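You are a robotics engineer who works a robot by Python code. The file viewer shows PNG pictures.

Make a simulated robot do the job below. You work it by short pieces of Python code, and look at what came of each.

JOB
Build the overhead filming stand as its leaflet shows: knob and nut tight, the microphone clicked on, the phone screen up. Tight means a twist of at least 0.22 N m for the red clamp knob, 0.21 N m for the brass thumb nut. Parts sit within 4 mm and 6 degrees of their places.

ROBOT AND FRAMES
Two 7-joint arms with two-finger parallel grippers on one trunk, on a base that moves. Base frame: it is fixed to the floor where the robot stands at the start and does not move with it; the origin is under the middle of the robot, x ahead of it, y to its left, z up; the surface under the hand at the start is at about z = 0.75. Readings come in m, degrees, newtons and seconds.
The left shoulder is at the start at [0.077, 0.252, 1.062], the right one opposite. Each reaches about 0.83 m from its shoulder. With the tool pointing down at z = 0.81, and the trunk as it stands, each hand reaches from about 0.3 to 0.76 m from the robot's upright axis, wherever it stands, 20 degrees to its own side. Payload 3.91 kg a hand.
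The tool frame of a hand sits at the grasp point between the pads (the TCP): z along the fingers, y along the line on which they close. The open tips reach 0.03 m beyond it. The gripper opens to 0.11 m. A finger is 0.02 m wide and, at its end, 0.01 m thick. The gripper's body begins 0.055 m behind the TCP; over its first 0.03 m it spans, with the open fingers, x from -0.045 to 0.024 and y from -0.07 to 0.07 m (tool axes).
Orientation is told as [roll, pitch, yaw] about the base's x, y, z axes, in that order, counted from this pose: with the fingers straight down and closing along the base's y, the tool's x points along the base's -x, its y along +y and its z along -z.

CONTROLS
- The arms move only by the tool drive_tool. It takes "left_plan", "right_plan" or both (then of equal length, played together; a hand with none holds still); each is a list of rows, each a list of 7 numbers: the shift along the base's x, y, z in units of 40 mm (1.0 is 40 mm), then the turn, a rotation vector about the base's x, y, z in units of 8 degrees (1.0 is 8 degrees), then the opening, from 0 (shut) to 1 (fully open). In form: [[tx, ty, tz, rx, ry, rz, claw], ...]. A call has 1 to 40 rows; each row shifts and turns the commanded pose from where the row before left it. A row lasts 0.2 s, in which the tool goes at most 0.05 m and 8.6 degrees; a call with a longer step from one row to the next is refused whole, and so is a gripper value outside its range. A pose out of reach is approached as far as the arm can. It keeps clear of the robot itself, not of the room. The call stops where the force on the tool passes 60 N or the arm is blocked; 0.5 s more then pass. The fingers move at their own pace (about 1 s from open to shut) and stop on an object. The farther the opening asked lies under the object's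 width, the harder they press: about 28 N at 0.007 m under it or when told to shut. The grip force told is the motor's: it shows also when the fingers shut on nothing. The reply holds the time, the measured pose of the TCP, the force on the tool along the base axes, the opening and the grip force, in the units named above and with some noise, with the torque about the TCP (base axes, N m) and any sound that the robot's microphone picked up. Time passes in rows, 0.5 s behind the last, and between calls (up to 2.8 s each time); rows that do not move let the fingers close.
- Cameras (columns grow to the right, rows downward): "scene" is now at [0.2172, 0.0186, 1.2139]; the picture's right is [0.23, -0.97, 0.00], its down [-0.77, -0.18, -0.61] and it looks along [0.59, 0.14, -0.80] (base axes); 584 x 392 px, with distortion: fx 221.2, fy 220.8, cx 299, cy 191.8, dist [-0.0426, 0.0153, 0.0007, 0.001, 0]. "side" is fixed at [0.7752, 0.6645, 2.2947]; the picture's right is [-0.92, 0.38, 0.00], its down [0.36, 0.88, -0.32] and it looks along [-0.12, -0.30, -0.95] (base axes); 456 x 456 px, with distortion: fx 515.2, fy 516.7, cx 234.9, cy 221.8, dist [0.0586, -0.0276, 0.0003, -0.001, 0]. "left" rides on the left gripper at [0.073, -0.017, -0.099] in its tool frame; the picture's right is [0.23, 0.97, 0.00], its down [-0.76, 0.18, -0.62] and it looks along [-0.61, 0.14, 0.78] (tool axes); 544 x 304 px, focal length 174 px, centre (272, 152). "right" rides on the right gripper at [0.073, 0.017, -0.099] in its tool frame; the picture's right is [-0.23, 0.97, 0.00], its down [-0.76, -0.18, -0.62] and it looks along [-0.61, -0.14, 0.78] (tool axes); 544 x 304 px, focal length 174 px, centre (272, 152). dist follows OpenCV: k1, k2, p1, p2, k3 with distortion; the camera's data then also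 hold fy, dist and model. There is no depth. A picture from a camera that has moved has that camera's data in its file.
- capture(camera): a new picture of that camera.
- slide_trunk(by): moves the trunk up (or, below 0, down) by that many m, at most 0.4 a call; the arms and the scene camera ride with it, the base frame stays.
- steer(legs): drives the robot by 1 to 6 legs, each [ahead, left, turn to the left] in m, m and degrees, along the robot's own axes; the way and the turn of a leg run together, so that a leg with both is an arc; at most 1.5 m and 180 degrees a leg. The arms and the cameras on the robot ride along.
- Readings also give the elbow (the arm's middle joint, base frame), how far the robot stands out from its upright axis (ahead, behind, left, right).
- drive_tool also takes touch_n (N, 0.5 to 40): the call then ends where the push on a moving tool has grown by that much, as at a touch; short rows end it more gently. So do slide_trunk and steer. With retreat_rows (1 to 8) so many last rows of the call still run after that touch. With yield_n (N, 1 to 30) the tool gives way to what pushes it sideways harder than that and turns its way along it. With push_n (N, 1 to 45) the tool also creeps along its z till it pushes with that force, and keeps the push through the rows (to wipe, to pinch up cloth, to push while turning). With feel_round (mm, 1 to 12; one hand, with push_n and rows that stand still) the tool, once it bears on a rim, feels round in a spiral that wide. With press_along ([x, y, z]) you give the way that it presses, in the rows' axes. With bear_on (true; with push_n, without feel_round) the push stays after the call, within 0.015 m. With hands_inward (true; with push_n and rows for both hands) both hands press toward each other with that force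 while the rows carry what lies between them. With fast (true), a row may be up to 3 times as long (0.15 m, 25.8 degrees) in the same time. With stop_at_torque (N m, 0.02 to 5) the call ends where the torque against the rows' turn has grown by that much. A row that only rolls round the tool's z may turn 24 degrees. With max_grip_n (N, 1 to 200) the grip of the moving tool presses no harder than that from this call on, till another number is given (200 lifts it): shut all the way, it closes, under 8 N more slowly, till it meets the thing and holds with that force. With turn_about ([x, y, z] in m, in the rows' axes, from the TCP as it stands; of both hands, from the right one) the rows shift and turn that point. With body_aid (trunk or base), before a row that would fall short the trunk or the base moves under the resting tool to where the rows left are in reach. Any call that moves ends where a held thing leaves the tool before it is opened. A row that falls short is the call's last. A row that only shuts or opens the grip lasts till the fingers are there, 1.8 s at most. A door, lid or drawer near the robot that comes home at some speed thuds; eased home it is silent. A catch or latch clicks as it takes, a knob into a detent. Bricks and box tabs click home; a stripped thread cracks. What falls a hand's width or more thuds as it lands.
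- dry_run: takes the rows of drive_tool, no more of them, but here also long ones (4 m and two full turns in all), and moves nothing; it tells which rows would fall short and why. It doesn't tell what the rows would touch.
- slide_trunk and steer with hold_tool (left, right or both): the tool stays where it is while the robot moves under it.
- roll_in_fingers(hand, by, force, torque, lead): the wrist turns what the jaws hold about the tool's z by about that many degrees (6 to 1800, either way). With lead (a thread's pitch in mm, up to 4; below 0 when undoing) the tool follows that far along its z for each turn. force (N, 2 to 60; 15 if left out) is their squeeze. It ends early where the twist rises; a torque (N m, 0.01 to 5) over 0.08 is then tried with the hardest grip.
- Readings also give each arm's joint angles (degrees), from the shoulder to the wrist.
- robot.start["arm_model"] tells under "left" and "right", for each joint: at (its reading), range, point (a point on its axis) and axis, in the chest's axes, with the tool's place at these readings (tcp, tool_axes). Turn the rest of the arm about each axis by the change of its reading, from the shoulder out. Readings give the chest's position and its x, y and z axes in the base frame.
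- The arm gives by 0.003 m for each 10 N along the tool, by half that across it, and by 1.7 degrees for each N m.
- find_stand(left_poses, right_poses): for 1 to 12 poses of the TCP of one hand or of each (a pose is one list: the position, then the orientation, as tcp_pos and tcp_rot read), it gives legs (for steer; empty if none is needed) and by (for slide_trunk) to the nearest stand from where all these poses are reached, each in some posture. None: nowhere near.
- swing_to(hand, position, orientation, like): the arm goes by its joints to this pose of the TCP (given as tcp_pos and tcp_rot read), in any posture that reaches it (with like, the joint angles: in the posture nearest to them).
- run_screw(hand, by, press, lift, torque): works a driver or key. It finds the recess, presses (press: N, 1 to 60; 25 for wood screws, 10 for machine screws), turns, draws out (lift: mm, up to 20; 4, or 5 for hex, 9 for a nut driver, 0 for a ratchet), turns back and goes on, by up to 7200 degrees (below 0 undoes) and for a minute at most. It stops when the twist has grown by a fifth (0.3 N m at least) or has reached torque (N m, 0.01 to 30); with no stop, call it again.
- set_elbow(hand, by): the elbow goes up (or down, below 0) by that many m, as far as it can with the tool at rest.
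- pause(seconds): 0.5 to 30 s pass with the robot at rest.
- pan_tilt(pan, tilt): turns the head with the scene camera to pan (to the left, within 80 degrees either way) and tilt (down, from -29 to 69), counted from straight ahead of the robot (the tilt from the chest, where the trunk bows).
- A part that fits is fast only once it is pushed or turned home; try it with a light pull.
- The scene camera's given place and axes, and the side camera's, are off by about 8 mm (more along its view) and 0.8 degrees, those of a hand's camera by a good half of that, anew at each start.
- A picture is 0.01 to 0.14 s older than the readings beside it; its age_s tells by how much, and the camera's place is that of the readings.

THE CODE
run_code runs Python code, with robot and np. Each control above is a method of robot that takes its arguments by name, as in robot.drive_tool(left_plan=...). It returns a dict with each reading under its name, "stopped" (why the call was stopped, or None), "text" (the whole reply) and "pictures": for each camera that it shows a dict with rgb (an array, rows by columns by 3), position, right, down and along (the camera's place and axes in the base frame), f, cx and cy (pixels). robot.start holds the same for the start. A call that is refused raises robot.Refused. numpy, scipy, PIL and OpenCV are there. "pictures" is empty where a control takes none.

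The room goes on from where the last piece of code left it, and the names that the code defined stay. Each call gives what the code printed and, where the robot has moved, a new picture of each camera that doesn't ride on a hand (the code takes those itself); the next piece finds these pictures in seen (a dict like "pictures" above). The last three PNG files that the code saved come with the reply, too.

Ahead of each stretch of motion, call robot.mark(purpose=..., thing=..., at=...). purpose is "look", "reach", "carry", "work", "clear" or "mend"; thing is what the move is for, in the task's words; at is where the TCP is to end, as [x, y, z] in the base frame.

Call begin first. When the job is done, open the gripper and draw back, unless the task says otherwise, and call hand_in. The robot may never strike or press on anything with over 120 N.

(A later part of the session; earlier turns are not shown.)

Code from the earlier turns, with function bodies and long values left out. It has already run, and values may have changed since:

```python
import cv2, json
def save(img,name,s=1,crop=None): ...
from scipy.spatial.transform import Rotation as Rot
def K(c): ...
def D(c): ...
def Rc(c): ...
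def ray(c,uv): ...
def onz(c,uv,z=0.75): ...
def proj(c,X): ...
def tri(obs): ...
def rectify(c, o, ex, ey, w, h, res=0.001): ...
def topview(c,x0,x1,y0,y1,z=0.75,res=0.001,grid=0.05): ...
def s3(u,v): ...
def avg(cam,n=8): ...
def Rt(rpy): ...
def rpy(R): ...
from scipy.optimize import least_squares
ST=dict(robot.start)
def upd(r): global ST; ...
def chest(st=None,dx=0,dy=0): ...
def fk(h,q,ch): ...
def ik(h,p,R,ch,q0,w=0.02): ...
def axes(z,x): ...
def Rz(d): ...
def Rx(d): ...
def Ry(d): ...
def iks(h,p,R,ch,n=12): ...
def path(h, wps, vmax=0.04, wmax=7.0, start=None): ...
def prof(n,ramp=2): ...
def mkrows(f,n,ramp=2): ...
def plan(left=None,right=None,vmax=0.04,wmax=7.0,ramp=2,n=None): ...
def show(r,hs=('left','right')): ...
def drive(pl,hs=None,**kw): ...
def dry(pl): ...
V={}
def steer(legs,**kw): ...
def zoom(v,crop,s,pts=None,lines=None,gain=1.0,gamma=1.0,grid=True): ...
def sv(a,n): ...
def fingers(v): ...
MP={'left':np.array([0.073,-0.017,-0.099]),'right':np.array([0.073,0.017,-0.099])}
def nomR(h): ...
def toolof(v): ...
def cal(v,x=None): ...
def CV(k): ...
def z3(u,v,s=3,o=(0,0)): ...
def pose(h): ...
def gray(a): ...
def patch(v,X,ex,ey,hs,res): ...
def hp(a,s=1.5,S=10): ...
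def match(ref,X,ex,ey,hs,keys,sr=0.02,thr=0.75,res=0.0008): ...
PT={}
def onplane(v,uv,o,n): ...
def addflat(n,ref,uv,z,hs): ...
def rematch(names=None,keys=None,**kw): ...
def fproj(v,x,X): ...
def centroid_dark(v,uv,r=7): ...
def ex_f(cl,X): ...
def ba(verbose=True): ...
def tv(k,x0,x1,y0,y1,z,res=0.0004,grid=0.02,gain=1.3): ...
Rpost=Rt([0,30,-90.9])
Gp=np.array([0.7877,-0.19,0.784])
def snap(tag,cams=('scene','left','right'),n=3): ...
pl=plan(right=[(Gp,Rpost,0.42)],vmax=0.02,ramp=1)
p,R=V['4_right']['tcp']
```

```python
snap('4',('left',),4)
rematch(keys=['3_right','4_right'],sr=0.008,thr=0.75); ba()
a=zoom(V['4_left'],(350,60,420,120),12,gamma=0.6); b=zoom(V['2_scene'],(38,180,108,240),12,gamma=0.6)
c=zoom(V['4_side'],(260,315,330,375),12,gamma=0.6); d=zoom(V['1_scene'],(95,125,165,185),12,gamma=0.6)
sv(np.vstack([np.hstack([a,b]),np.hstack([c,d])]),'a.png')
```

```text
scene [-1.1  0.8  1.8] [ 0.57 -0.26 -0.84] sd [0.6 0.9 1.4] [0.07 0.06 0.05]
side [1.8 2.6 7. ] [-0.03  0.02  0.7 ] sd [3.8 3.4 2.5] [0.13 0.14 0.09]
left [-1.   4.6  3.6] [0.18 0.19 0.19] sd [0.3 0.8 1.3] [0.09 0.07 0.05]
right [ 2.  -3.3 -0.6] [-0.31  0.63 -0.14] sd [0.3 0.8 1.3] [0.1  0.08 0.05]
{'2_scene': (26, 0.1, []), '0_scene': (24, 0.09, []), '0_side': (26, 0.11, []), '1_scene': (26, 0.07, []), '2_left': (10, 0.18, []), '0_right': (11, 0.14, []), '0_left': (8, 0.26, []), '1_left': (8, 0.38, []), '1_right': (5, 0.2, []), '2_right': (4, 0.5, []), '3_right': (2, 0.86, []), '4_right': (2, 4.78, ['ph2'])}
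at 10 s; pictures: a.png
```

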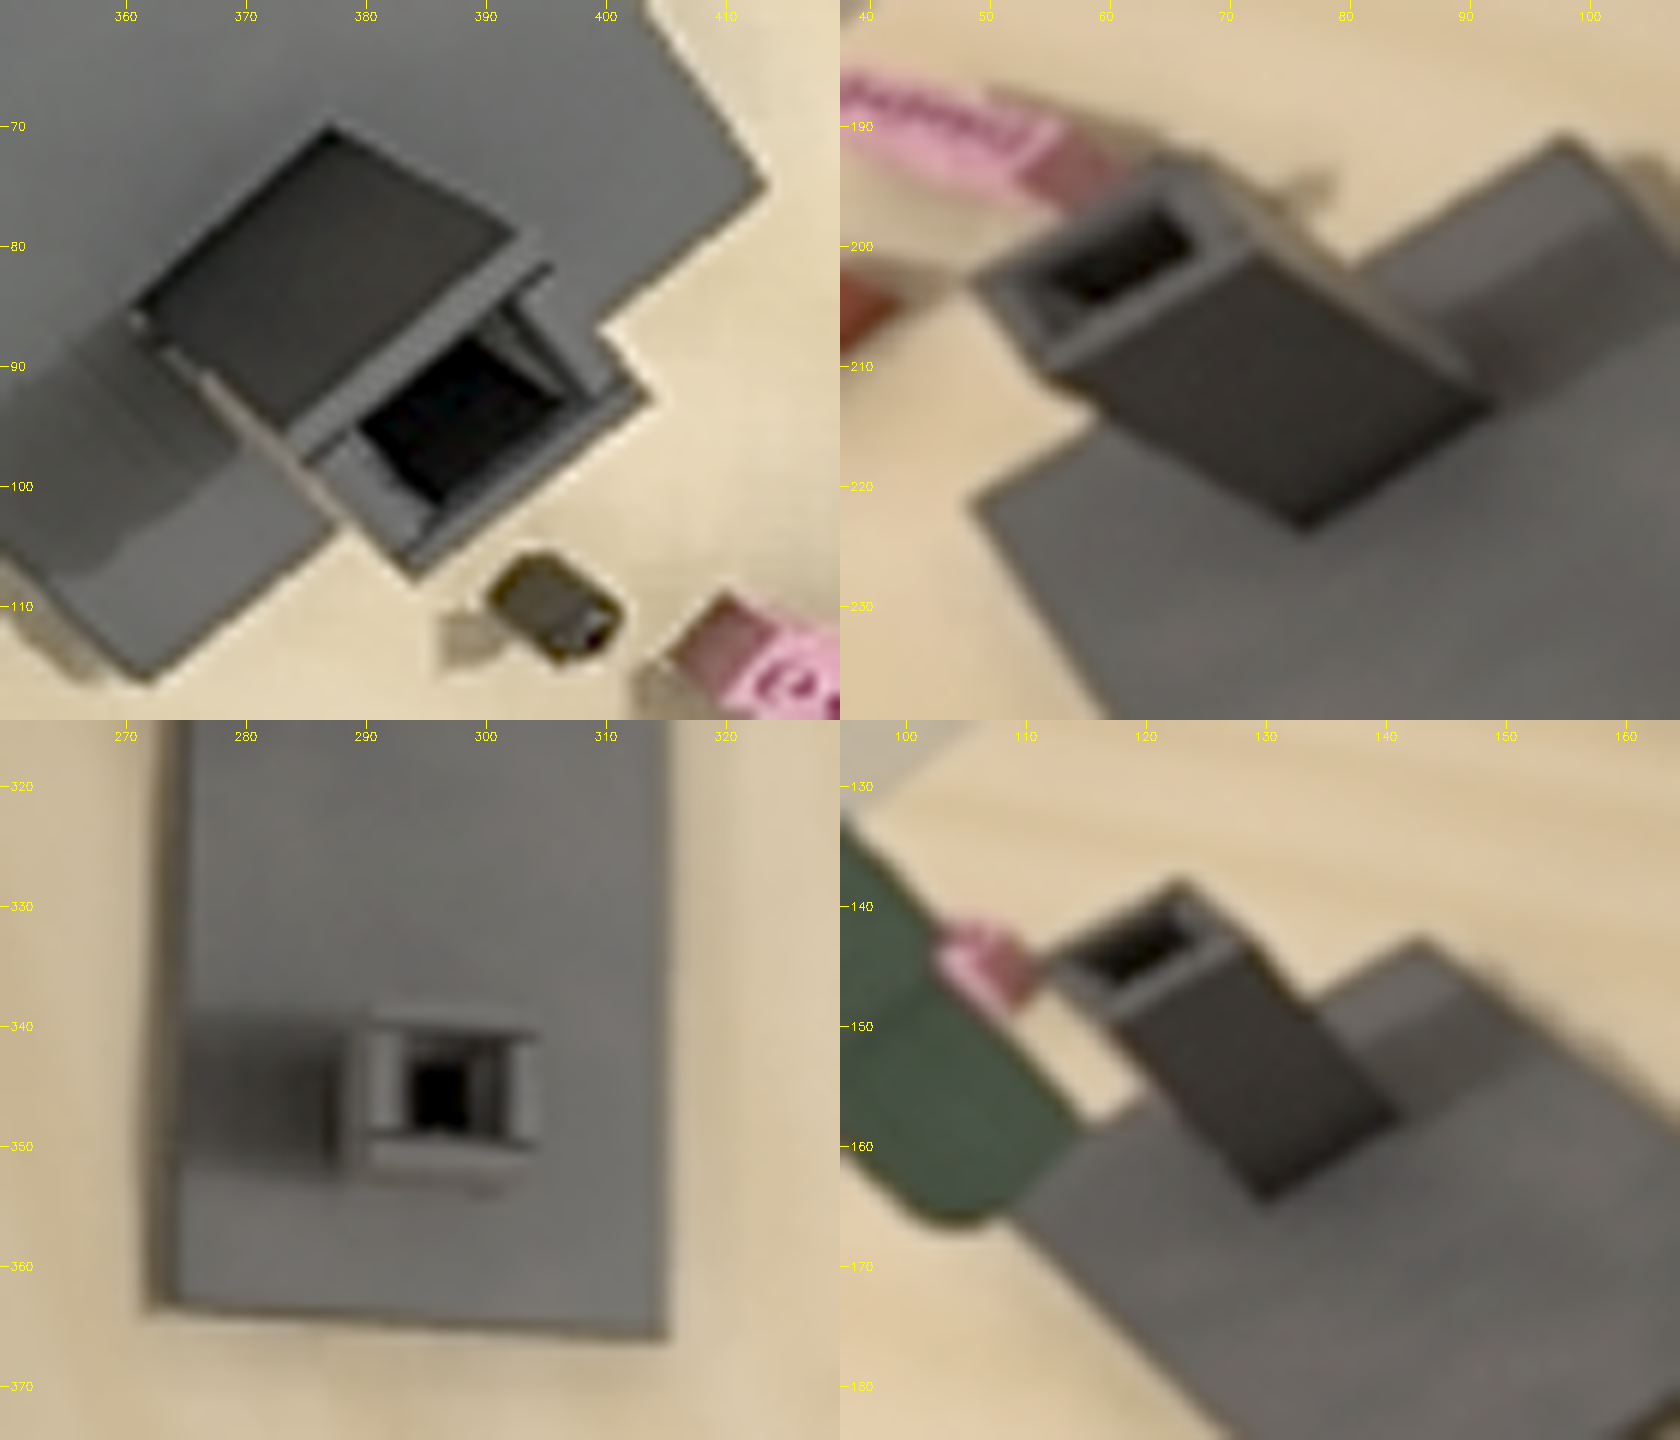

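```python
PT['ph2']['obs'].pop('4_right',None)
def Z(o,s,off=(0,0)): return lambda u,v:z3(u-off[0],v-off[1],s,o)
A_=Z((350,60),12);B_=Z((38,180),12,(840,0));C_=Z((260,315),12,(0,720));D_=Z((95,125),12,(840,720))
obs=[('4_left',(1,-1,1),A_(530,228)),('4_left',(1,1,1),A_(283,437)),('4_left',(-1,1,1),A_(415,583)),('4_left',(-1,-1,1),A_(652,400)),('4_left',(1,-1,0),A_(330,123)),('4_left',(1,1,0),A_(133,308)),
('2_scene',(1,-1,1),B_(1040,372)),('2_scene',(1,1,1),B_(1258,250)),('2_scene',(-1,1,1),B_(1180,148)),('2_scene',(-1,-1,1),B_(970,278)),('2_scene',(1,-1,0),B_(1305,535)),('2_scene',(1,1,0),B_(1500,405)),
('1_scene',(1,-1,1),D_(1110,1018)),('1_scene',(1,1,1),D_(1245,940)),('1_scene',(-1,1,1),D_(1182,875)),('1_scene',(-1,-1,1),D_(1040,963)),('1_scene',(1,-1,0),D_(1267,1205)),('1_scene',(1,1,0),D_(1405,1118)),
('4_side',(1,-1,1),C_(540,1008)),('4_side',(1,1,1),C_(372,1003)),('4_side',(-1,1,1),C_(368,1170)),('4_side',(-1,-1,1),C_(538,1178))]
def ab(yaw): 
    b=np.array([np.cos(np.radians(yaw)),np.sin(np.radians(yaw)),0]); return np.array([b[1],-b[0],0]),b
def f(x):
    a,b=ab(x[2]); return np.concatenate([proj(CV(k),np.array([x[0],x[1],x[4] if s[2] else x[5]])+x[3]*(s[0]*a+s[1]*b))[0]-uv for k,s,uv in obs])
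s=least_squares(f,[0.56,0.6,-25,0.02,0.82,0.76]); print(s.x,s.fun.reshape(-1,2).round(1).tolist())
sv(np.hstack([tv(k,0.42,0.66,0.42,0.70,0.762,0.0005) for k in('4_left','2_scene','4_side')]),'a.png')
SOCK=s.x.copy()
```

```text
[  0.5576   0.6009 -24.8923   0.0183   0.8226   0.7641] [[-0.6, 0.8], [0.2, 0.0], [0.1, -0.2], [-0.1, -0.1], [-0.1, 0.5], [-0.1, 0.1], [-0.4, 0.8], [-0.0, -0.2], [0.2, 0.3], [-0.6, 0.0], [-0.0, 0.1], [-0.3, 0.4], [-0.7, 0.7], [1.1, -0.2], [-0.0, 0.1], [-1.1, -0.2], [-0.5, 0.3], [-0.2, 0.3], [-1.1, 0.3], [-0.3, -0.1], [-0.2, -0.3], [-1.1, -0.2]]
at 10 s; pictures: a.png
```

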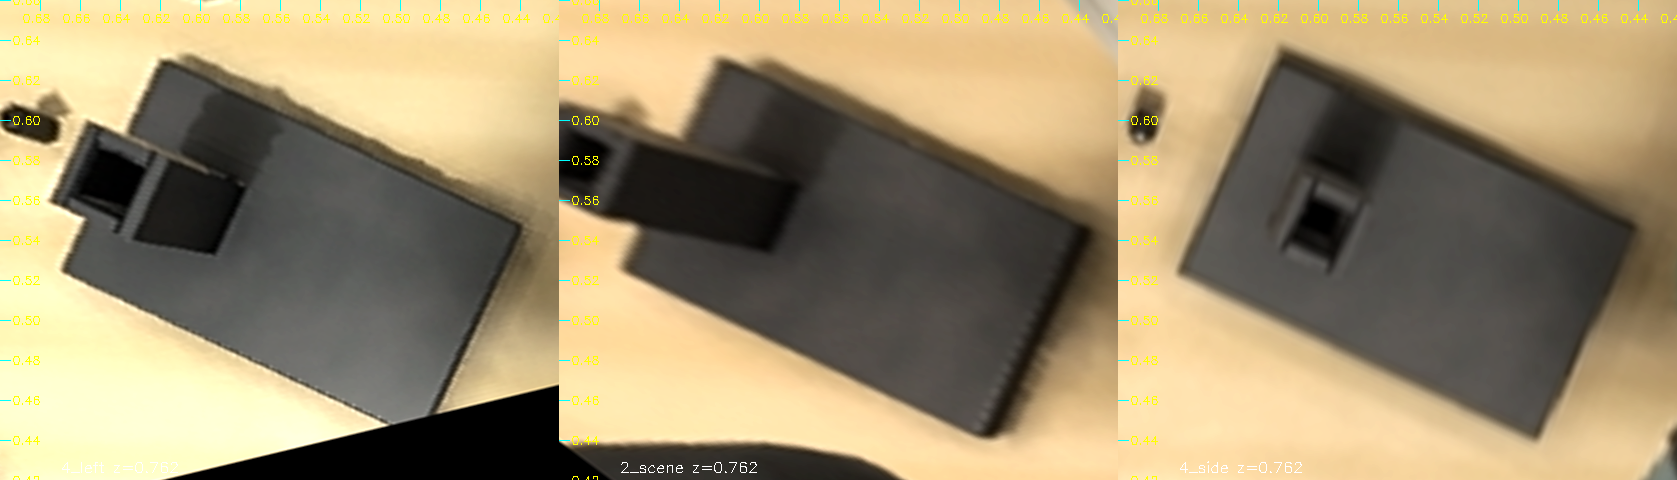

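```python
def rectd(P,o,e1,e2):
    d=P-o; l1=np.linalg.norm(e1);l2=np.linalg.norm(e2)
    u=np.clip(d@e1/l1**2,0,1);w=np.clip(d@e2/l2**2,0,1)
    return np.linalg.norm(d-u[:,None]*e1-w[:,None]*e2,axis=1)
def segd(P,a,b):
    a=np.array(a);b=np.array(b);u=np.clip((P-a)@(b-a)/((b-a)@(b-a)),0,1); return np.linalg.norm(P-a-u[:,None]*(b-a),axis=1)
OBS={'piggy':lambda P:rectd(P,np.array([0.515,0.33,0.755]),np.array([-0.009,-0.42,0]),np.array([0.152,0,0.267])),
 'film':lambda P:rectd(P,np.array([0.733,0.497,0.755]),np.array([-0.009,-0.42,0]),np.array([0.15,0,0.267])),
 'wall':lambda P:0.955+0.02*P[:,1]-P[:,0],
 'table':lambda P:rectd(P,np.array([0.36,0.84,0.75]),np.array([0.58,0,0]),np.array([0,-1.8,0])),
 'mic':lambda P:segd(P,[0.7465,-0.153,0.75],[0.7465,-0.153,0.815])-0.014}
def seg(a,b,n=8): return np.linspace(a,b,n)
def body(h,p,R,gap,q=None,ch=None,held=None):
    g=gap/2
    parts={'fing':(p+np.vstack([seg([0,s*(g+.005),.025],[0,s*(g+.012),-.05],5) for s in(1,-1)])@R.T,0.008),
     'body':(p+np.array([[x,y,z] for x in(-.045,.024) for y in(-.07,-.035,0,.035,.07) for z in(-.055,-.11)])@R.T,0.0),
     'cam':(p+np.array([MP[h]+[0.006,0,-.008]])@R.T,0.025),'wrist':(p+seg([0,0,-.12],[0,0,-.19],3)@R.T,0.058)}
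    if q is not None:
        J=fk(h,q,ch)[2]; parts['fore']=(seg(J[3],J[5]),0.075); parts['upper']=(seg(J[1],J[3]),0.07)
    if held is not None: parts['held']=(p+held[0]@R.T,held[1])
    return parts
def check(h,pl,held=None,ch=None,start=None,q=None,skip=(),lim=0.035):
    p,R=start or pose(h); ch=ch or chest(); q=np.array(ST[h+'_joint angles'] if q is None else q,float); worst={}; qs=[];emax=0
    for i,row in enumerate(pl[h+'_plan']):
        p=p+np.array(row[:3])*.04; R=Rot.from_rotvec(np.radians(np.array(row[3:6])*8)).as_matrix()@R
        q,e=ik(h,p,R,ch,q); qs.append(q); emax=max(emax,e)
        for n,(Pp,rad) in body(h,p,R,max(row[6]*.11,.02),q,ch,held).items():
            for o,fn in OBS.items():
                if o in skip: continue
                d=fn(Pp).min()-rad
                if d<worst.get((n,o),(lim,))[0]: worst[(n,o)]=(round(float(d),3),i)
    print(h,'ikerr',round(emax,1),'q end',q.round(0),'elbow',fk(h,q,ch)[2][3].round(2),'near',worst); return p,R,q
p4,R4=V['4_right']['tcp']
foot_t=R4.T@(np.array([0.7892,-0.062,0.762])-p4); ax_t=R4.T@np.array([0,-1.,0]); print(foot_t,ax_t)
heldpost=(seg(foot_t,foot_t+0.266*ax_t,12),0.015)
aS,bS=ab(-25.0)
Rins=axes(-aS*np.cos(np.radians(30))+[0,0,-.5],[0,0,-1]); print(rpy(Rins),Rins@ax_t)
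rv=Rot.from_matrix(Rins@R4.T).as_rotvec(); print(np.degrees(rv),np.degrees(np.linalg.norm(rv)))
Rmid=Rot.from_rotvec(rv*0.4).as_matrix()@R4
pl=plan(right=[([0.788,-0.20,0.88],R4,0),([0.76,-0.23,1.02],Rot.from_rotvec(rv*0.15).as_matrix()@R4,0),([0.68,-0.22,1.12],Rmid,0)],vmax=0.035); dry(pl)
pe,Re,qe=check('right',pl,heldpost); print(pe+Re@foot_t)
Gi=np.array([0.5576,0.6009,0.8226+0.012])-Rins@foot_t; print(Gi)
for B in([0.06,0.55],[0.08,0.5],[0.06,0.62]):
    sh=np.array([B[0]-0.197,B[1],0]); f_,T_=path('right',[(Gi+[0,0,0.05],Rins,0),(Gi-[0,0,0.07],Rins,0)],start=(pe+sh,Re))
    check('right',{'right_plan':mkrows(f_,int(T_)+2)},heldpost,chest(dx=sh[0],dy=sh[1]),(pe+sh,Re),qe)
```

```text
[ 0.1005 -0.0007  0.0834] [-0.8647  0.0122 -0.5022]
[ -0. -60.  65.] [-0.0121  0.0029  0.9999]
[ -25.8035 -113.7998  113.8216] 163.00792785345706
{'right_plan': 15} every row is in reach
right ikerr 0.0 q end [132.  59. -63. 112. -72.  85. -87.] elbow [ 0.47 -0.52  1.11] near {('fing', 'table'): (0.016, 0), ('fing', 'mic'): (0.015, 0), ('held', 'table'): (0.009, 0), ('held', 'mic'): (0.014, 0), ('held', 'piggy'): (0.021, 10)}
[ 0.6221 -0.126   1.0503]
[0.5476 0.5813 0.9633]
right ikerr 0.0 q end [ 104.   36.  -84.  120. -132.   37. -148.] elbow [0.42 0.13 0.98] near {('held', 'table'): (-0.0, 17)}
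right ikerr 0.0 q end [ 108.   27.  -89.  119. -141.   41. -136.] elbow [0.46 0.12 0.99] near {('held', 'table'): (-0.0, 17)}
right ikerr 0.0 q end [ 100.   48.  -79.  124. -120.   35. -163.] elbow [0.37 0.14 0.98] near {('held', 'table'): (-0.0, 17)}
at 10 s; pictures: scene, side
```

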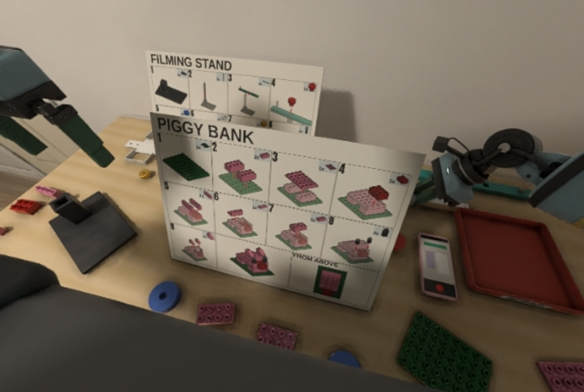

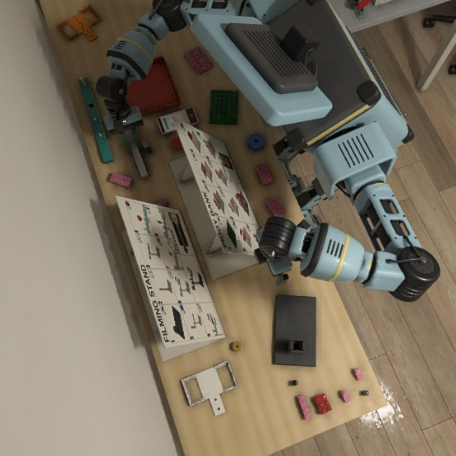

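```python
pl=plan(right=[([0.789,-0.20,0.88],R4,0),([0.775,-0.25,1.04],Rot.from_rotvec(rv*0.15).as_matrix()@R4,0),([0.68,-0.24,1.15],Rmid,0)],vmax=0.035); dry(pl)
pe,Re,qe=check('right',pl,heldpost)
robot.mark(purpose='carry',thing='post',at=[0.5476,0.5813,0.903])
r=drive(pl)
snap('5',('right','scene','side'))
def boxlines(v,o,e1,e2,e3):
    c=np.array([o+i*e1+j*e2+k*e3 for i in(-1,1) for j in(-1,1) for k in(0,1)]); u=proj(v,c)
    return [u[[a,b]] for a,b in[(0,1),(2,3),(4,5),(6,7),(0,2),(2,6),(6,4),(4,0),(1,3),(3,7),(7,5),(5,1)]]
def postlines(v,p,R):
    ax=R@ax_t; e1=R[:,1]-ax*(R[:,1]@ax); return boxlines(v,p+R@foot_t,e1*.012,np.cross(ax,e1)*.012,ax*.236)
p,R=V['5_right']['tcp']
sv(np.vstack([zoom(V[k],(200,0,340,200),4,gamma=.7) for k in('4_right','5_right')]),'a.png')
u=proj(CV('5_scene'),p+R@(foot_t+0.12*ax_t))[0].astype(int); print(u)
sv(zoom(V['5_scene'],(380,0,584,180),6,lines=postlines(CV('5_scene'),p,R)),'b.png')
```

```text
{'right_plan': 16} every row is in reach
right ikerr 0.0 q end [135.  59. -62. 108. -69.  90. -90.] elbow [ 0.46 -0.52  1.12] near {('fing', 'table'): (0.015, 0), ('fing', 'mic'): (0.015, 0), ('held', 'table'): (0.008, 0), ('held', 'mic'): (0.014, 0)}
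t 13.4 stopped: None base [0.1975, -0.0051, 0.2] trunk [-0.328, 0.187]
  right [0.6769, -0.2427, 1.1482] [35.2, -0.5, -32.9] F [-0.5, 0.2, -2.3] T [0.02, 0.05, 0.02] gap 0.0214 28.2 q [136.5, 60.2, -63.0, 108.2, -68.2, 88.9, -90.5] el [0.458, -0.5271, 1.1234]
  + right joints allow a turn about the tool's z of : [270.0, -80.0]
[662  51]
at 13 s; pictures: scene, side, a.png, b.png
```

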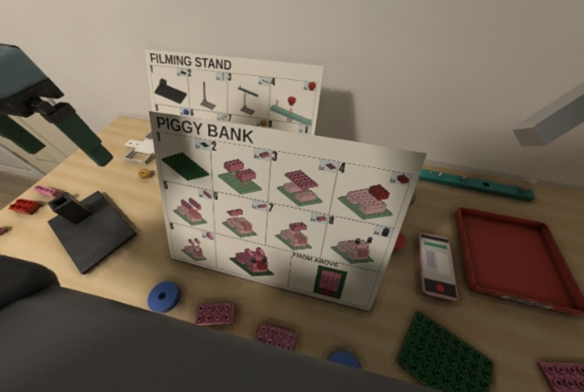

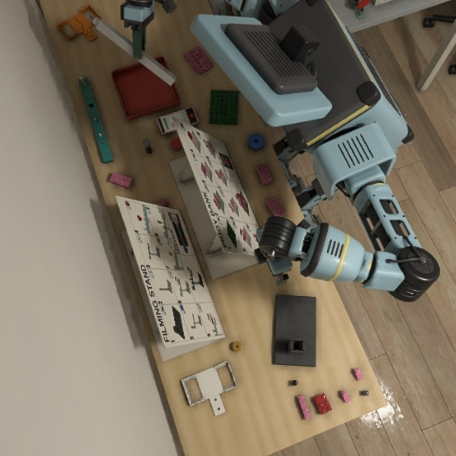

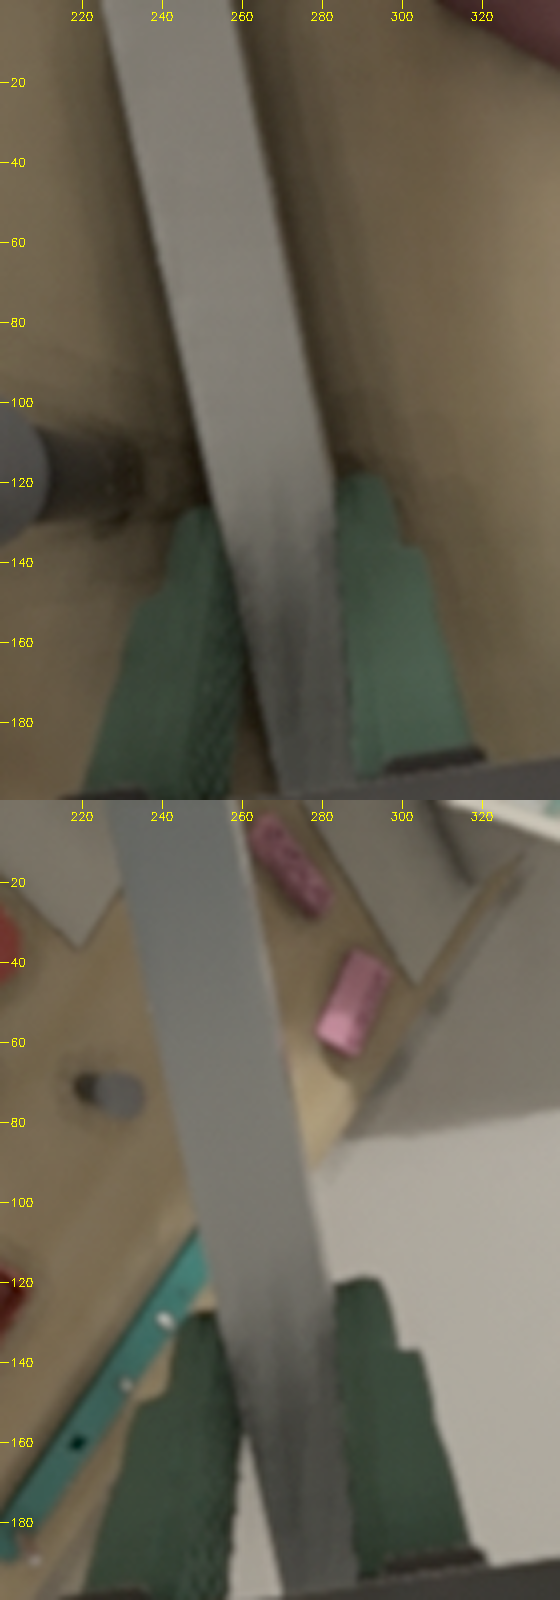

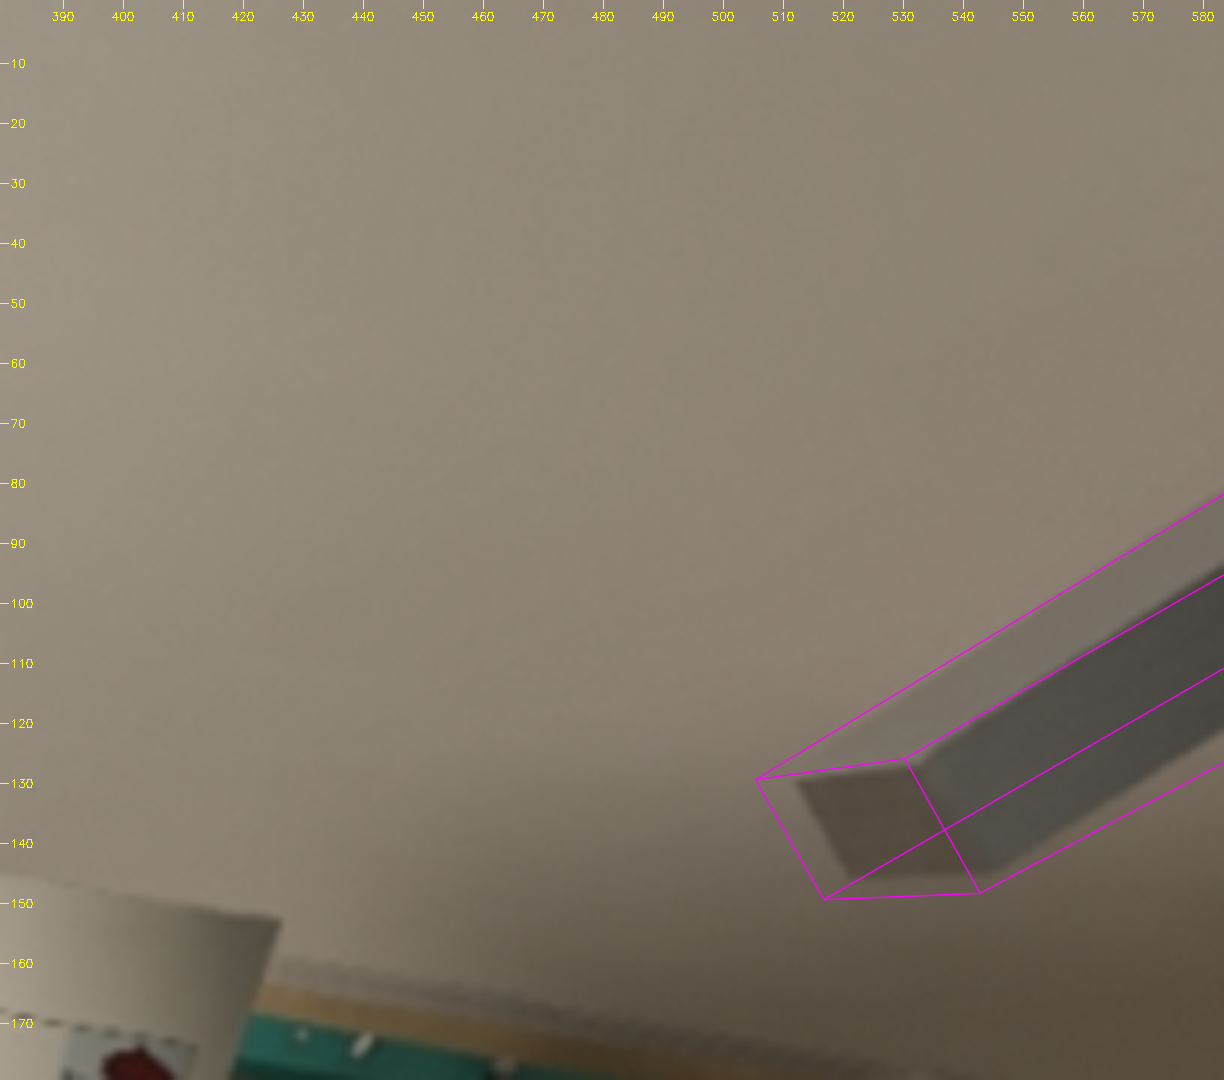

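```python
def goto(x,y,hd=0,**kw):
    bx,by,bh=ST['robot x, y, heading']; d=Rz(-bh)@np.array([x-bx,y-by,0]); dh=hd-bh
    return steer([[round(float(d[0]),4),round(float(d[1]),4),round(float(dh),2) if abs(dh)>0.6 else 0]],**kw)
r=goto(0.06,0.55)
snap('6',('right','scene','side','left'))
save(V['6_scene'],'a.png',3); save(V['6_left'],'b.png',2); save(V['6_right'],'c.png',2)
```

```text
t 19.0 stopped: None base [0.0596, 0.5429, -0.1] trunk [-0.326, 0.189]
  left [0.4271, 0.937, 1.0297] [0.0, 0.0, 0.2] F [0.3, 0.2, -0.4] T [-0.01, -0.01, 0.0] gap 0.1098 0.0 q [23.9, 106.7, 29.5, 123.5, 115.3, -97.3, 40.8] el [0.1777, 1.1137, 1.1667]
  right [0.539, 0.3037, 1.1492] [35.2, -0.6, -33.1] F [-0.3, 0.3, -1.4] T [-0.01, 0.0, 0.04] gap 0.0214 28.0 q [136.5, 60.2, -63.0, 108.3, -68.2, 88.9, -90.4] el [0.3178, 0.019, 1.1227]
at 19 s; pictures: scene, side, a.png, b.png, c.png
```

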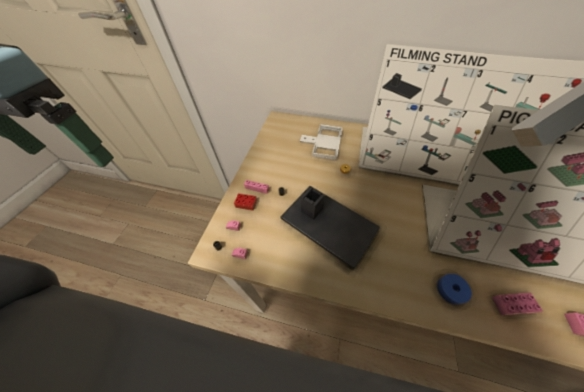

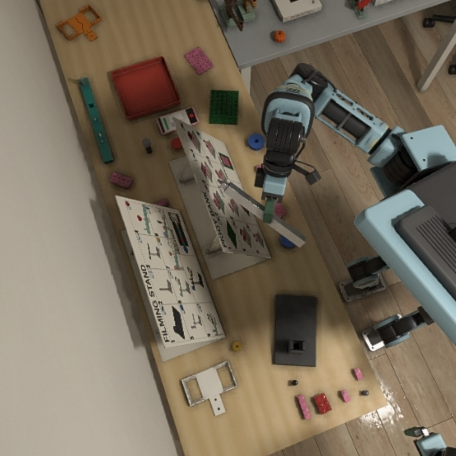

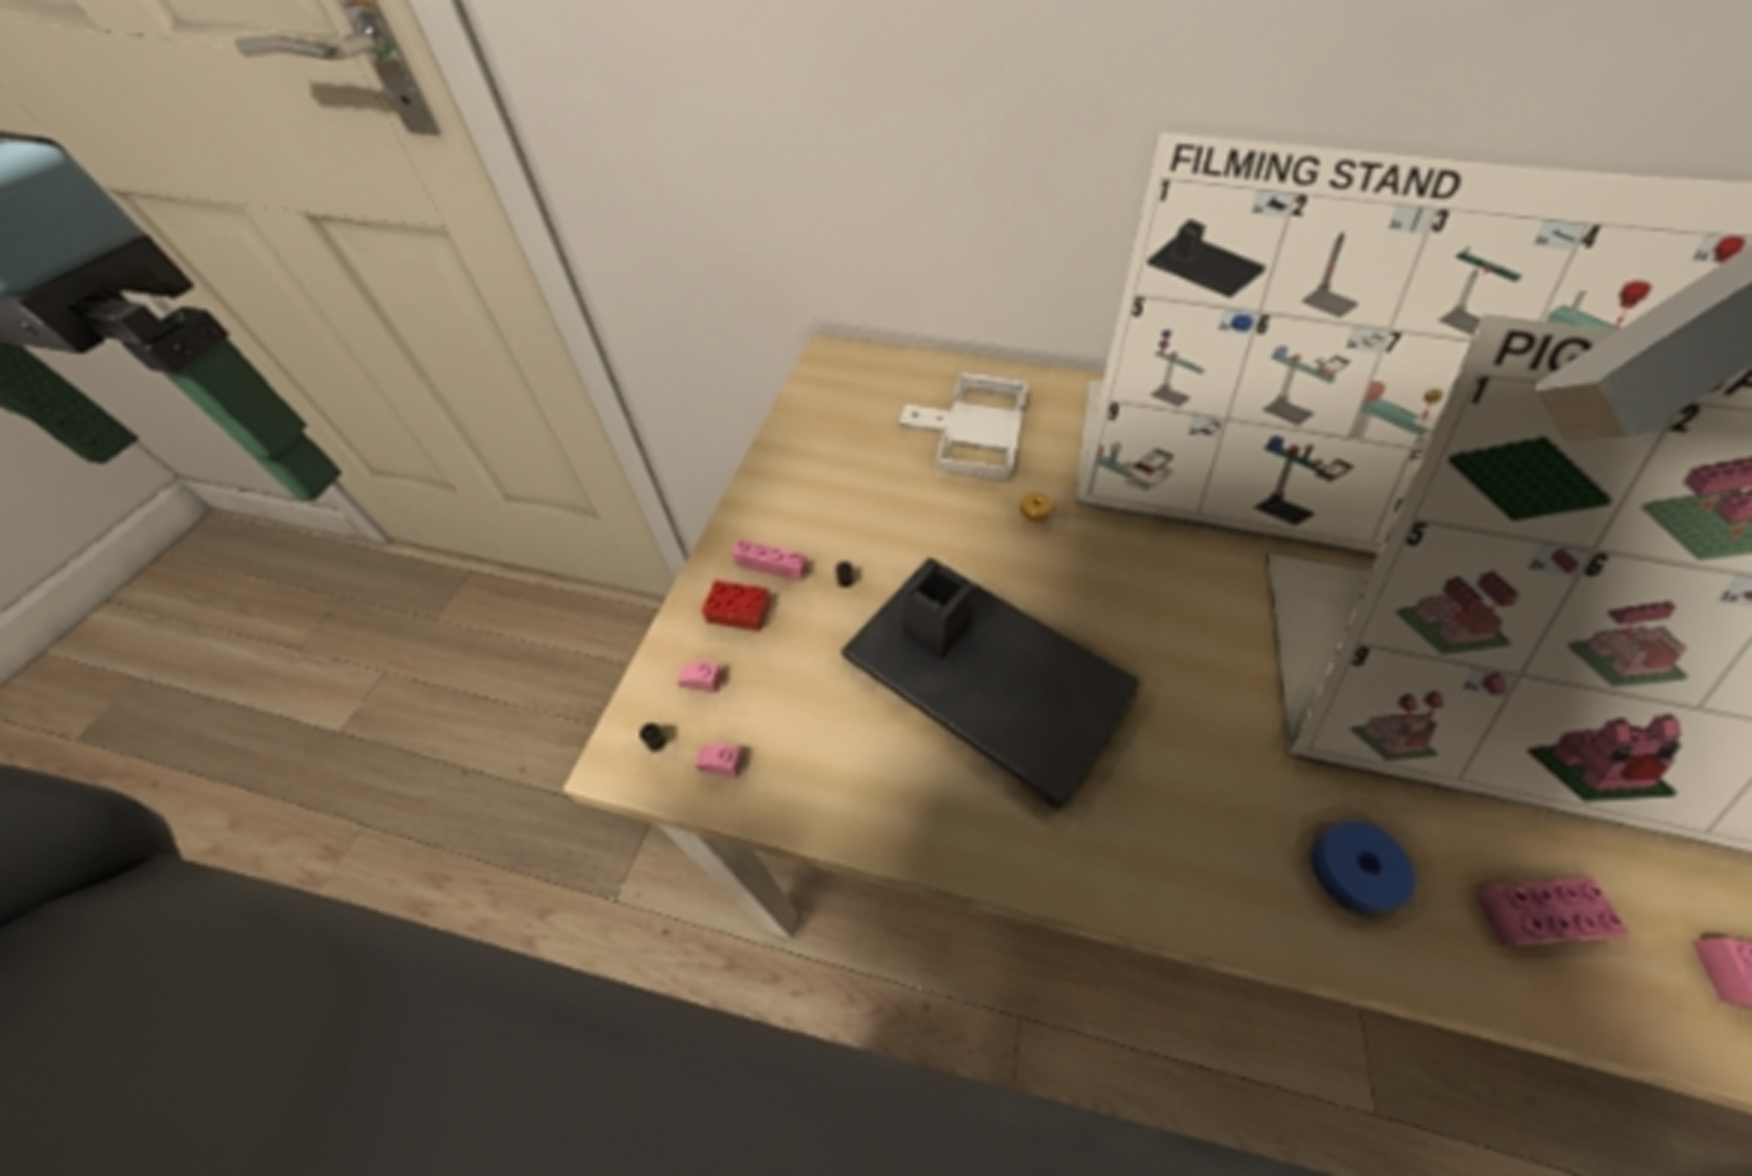

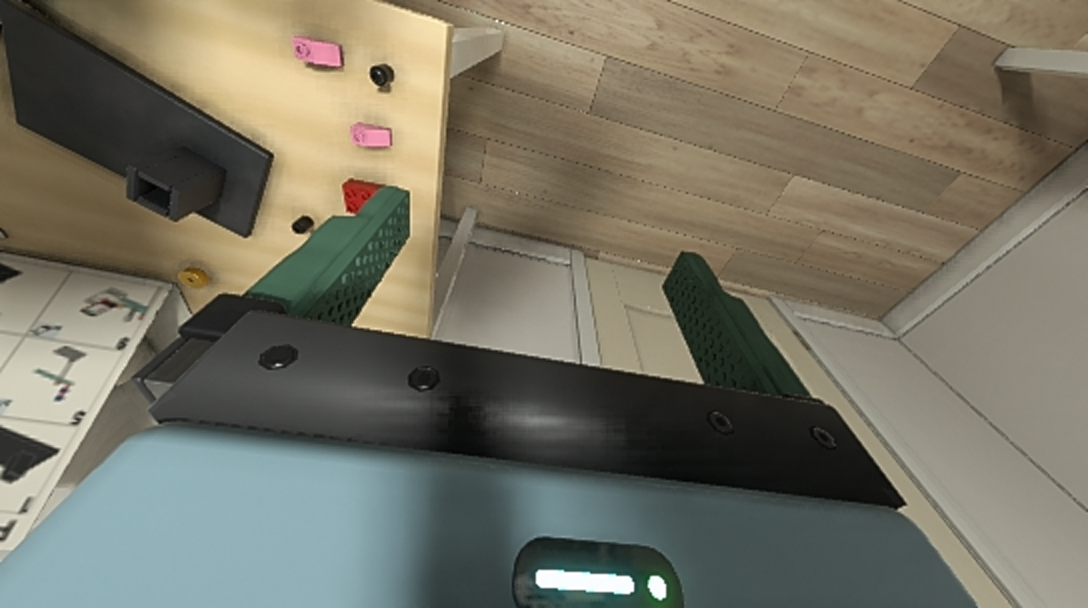

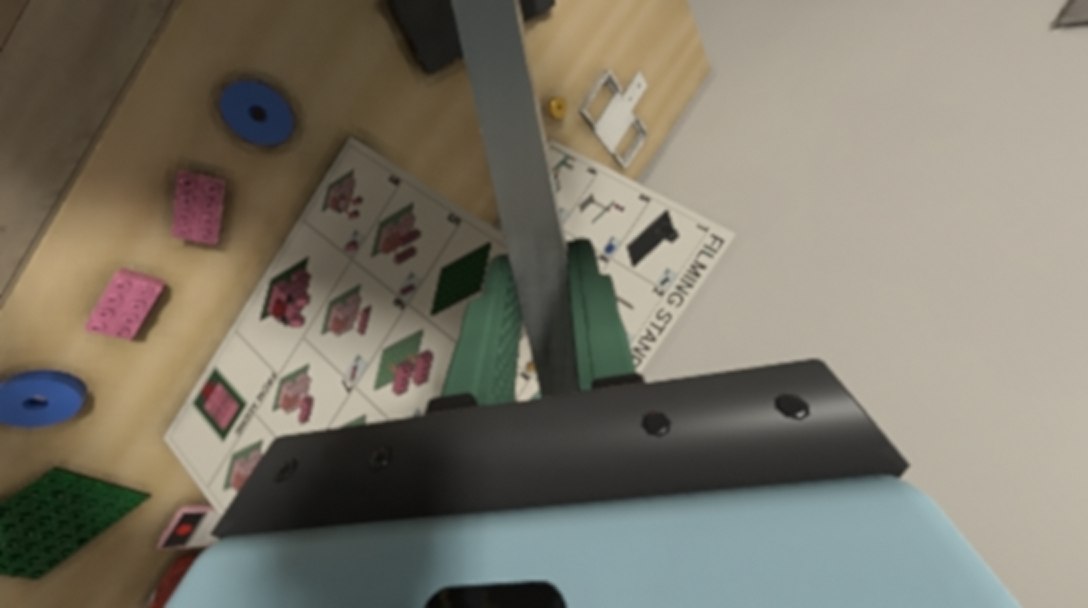

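```python
rematch(keys=['6_right','6_scene','6_left','5_scene','5_right','4_left'],sr=0.006,thr=0.8); ba()
for n in('pg0','pg8','bl1','nut','bs1','bs2','bs3'): print(n,PT[n]['X'])
s=least_squares(f,[0.56,0.6,-25,0.02,0.82,0.76]); print(s.x); SOCK=s.x.copy()
def socklines(v,S=None):
    S=SOCK if S is None else S
    a,b=ab(S[2]); return boxlines(v,np.array([S[0],S[1],S[5]]),a*S[3],b*S[3],np.array([0,0,S[4]-S[5]]))
p,R=V['6_right']['tcp']
a=zoom(V['6_left'],(50,65,125,120),11,lines=socklines(CV('6_left')),gamma=.6); b=zoom(V['6_scene'],(275,175,350,230),11,lines=socklines(CV('6_scene')),gamma=.6)
c=zoom(V['6_scene'],(509,90,584,150),11,lines=postlines(CV('6_scene'),p,R)); d=zoom(V['6_side'],(215,172,315,252),8,lines=postlines(CV('6_side'),p,R))
d=cv2.resize(d,(825,660))
sv(np.vstack([np.hstack([a,b]),np.hstack([c,d])]),'a.png')
```

```text
scene [-1.3 -0.3  0.3] [ 0.61 -0.33 -0.85] sd [0.4 0.5 0.7] [0.05 0.04 0.02]
side [0.8 1.  2.4] [ 0.02 -0.01  0.62] sd [3.5 3.1 1.7] [0.11 0.13 0.07]
left [-0.9  5.1  2.2] [0.28 0.21 0.24] sd [0.3 0.4 0.6] [0.07 0.05 0.04]
right [ 2.  -2.9 -2.1] [-0.21  0.71 -0.2 ] sd [0.3 0.4 0.5] [0.06 0.04 0.03]
{'2_scene': (26, 0.07, []), '0_scene': (24, 0.08, []), '0_side': (26, 0.13, ['bs3']), '1_scene': (26, 0.06, []), '6_right': (13, 0.17, []), '6_scene': (9, 0.17, []), '5_scene': (25, 0.1, []), '2_left': (10, 0.18, []), '4_left': (10, 0.16, []), '0_right': (11, 0.14, []), '0_left': (8, 0.24, []), '1_left': (8, 0.63, []), '1_right': (5, 0.21, []), '2_right': (4, 0.52, []), '3_right': (2, 0.39, []), '4_right': (1, 0.96, []), '5_right': (3, 0.39, []), '6_left': (2, 0.87, [])}
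pg0 [0.6226 0.2673 0.9449]
pg8 [0.5328 0.2693 0.7893]
bl1 [0.4418 0.2965 0.7691]
nut [0.7082 0.5318 0.7658]
bs1 [0.5485 0.4435 0.7575]
bs2 [0.5261 0.6717 0.7593]
bs3 [0.6294 0.6223 0.7605]
[  0.558    0.6016 -24.8806   0.0184   0.823    0.7644]
at 19 s; pictures: a.png
```

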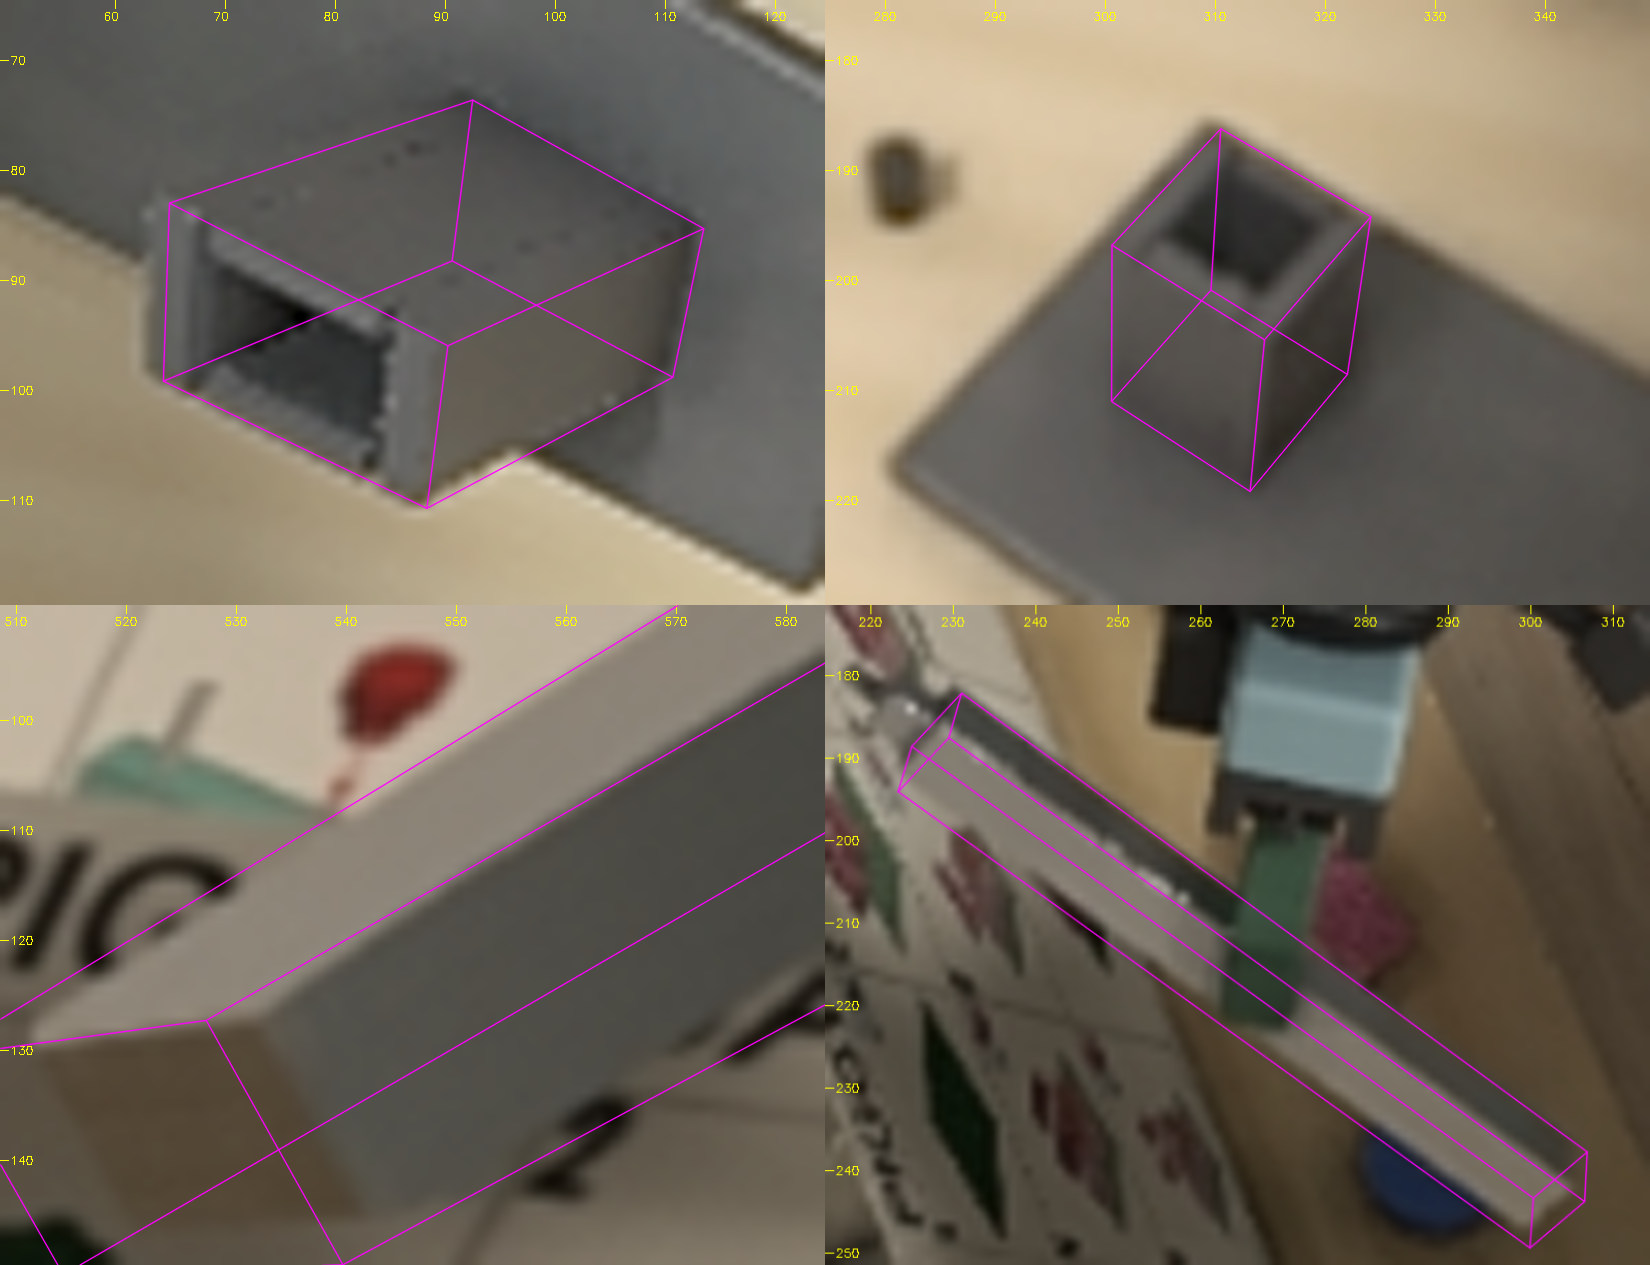

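```python
ax_t=np.array([-0.8647,0.008,-0.5022]); ax_t/=np.linalg.norm(ax_t)
foot_t=foot_t+0.003*ax_t
def align(R,a_t,a_w):
    a=R@a_t; k=np.cross(a,a_w); return Rot.from_rotvec(k/max(np.linalg.norm(k),1e-9)*np.arcsin(min(1,np.linalg.norm(k)))).as_matrix()@R
up=np.array([0,0,1.])
Rins=align(Rins,ax_t,up)
Sc=np.array([0.558,0.6012,0.823])
Gi=Sc+[0,0,0.012]-Rins@foot_t
pl=plan(right=[(Gi+[-0.005,-0.02,0.06],Rins,0),(Gi,Rins,0)],vmax=0.035); dry(pl); check('right',pl,heldpost)
robot.mark(purpose='carry',thing='post',at=(Gi-[0,0,0.07]).tolist())
r=drive(pl)
snap('7',('right','scene','side','left'))
p,R=V['7_right']['tcp']; print(p+R@foot_t,R@ax_t)
PW=0.011
def postlines(v,p,R):
    ax=R@ax_t; e1=R[:,1]-ax*(R[:,1]@ax); return boxlines(v,p+R@foot_t,e1*PW,np.cross(ax,e1)*PW,ax*.233)
def two(k,crop,s,L,**kw): return np.hstack([zoom(V[k],crop,s,**kw),zoom(V[k],crop,s,lines=L,**kw)])
sv(np.vstack([two('7_left',(25,65,125,125),8,socklines(CV('7_left'))+postlines(CV('7_left'),p,R),gamma=.6),two('7_scene',(265,140,365,225),8,socklines(CV('7_scene'))+postlines(CV('7_scene'),p,R),gamma=.6)]),'a.png')
```

```text
{'right_plan': 18} every row is in reach
right ikerr 0.0 q end [ 111.   34.  -79.  121. -121.   44. -150.] elbow [0.42 0.13 1.01] near {}
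t 23.1 stopped: None base [0.0596, 0.543, -0.1] trunk [-0.326, 0.189]
  right [0.548, 0.5795, 0.9622] [0.8, -60.0, 64.0] F [-0.3, 0.4, -1.5] T [-0.03, 0.0, -0.01] gap 0.0214 28.3 q [109.6, 34.4, -77.2, 121.4, -121.5, 44.6, -150.3] el [0.4246, 0.1308, 1.0069]
  + right joints allow a turn about the tool's z of : [330.0, -90.0]
[0.5572 0.6011 0.8357] [-0.001  -0.0049  1.    ]
at 23 s; pictures: scene, side, a.png
```

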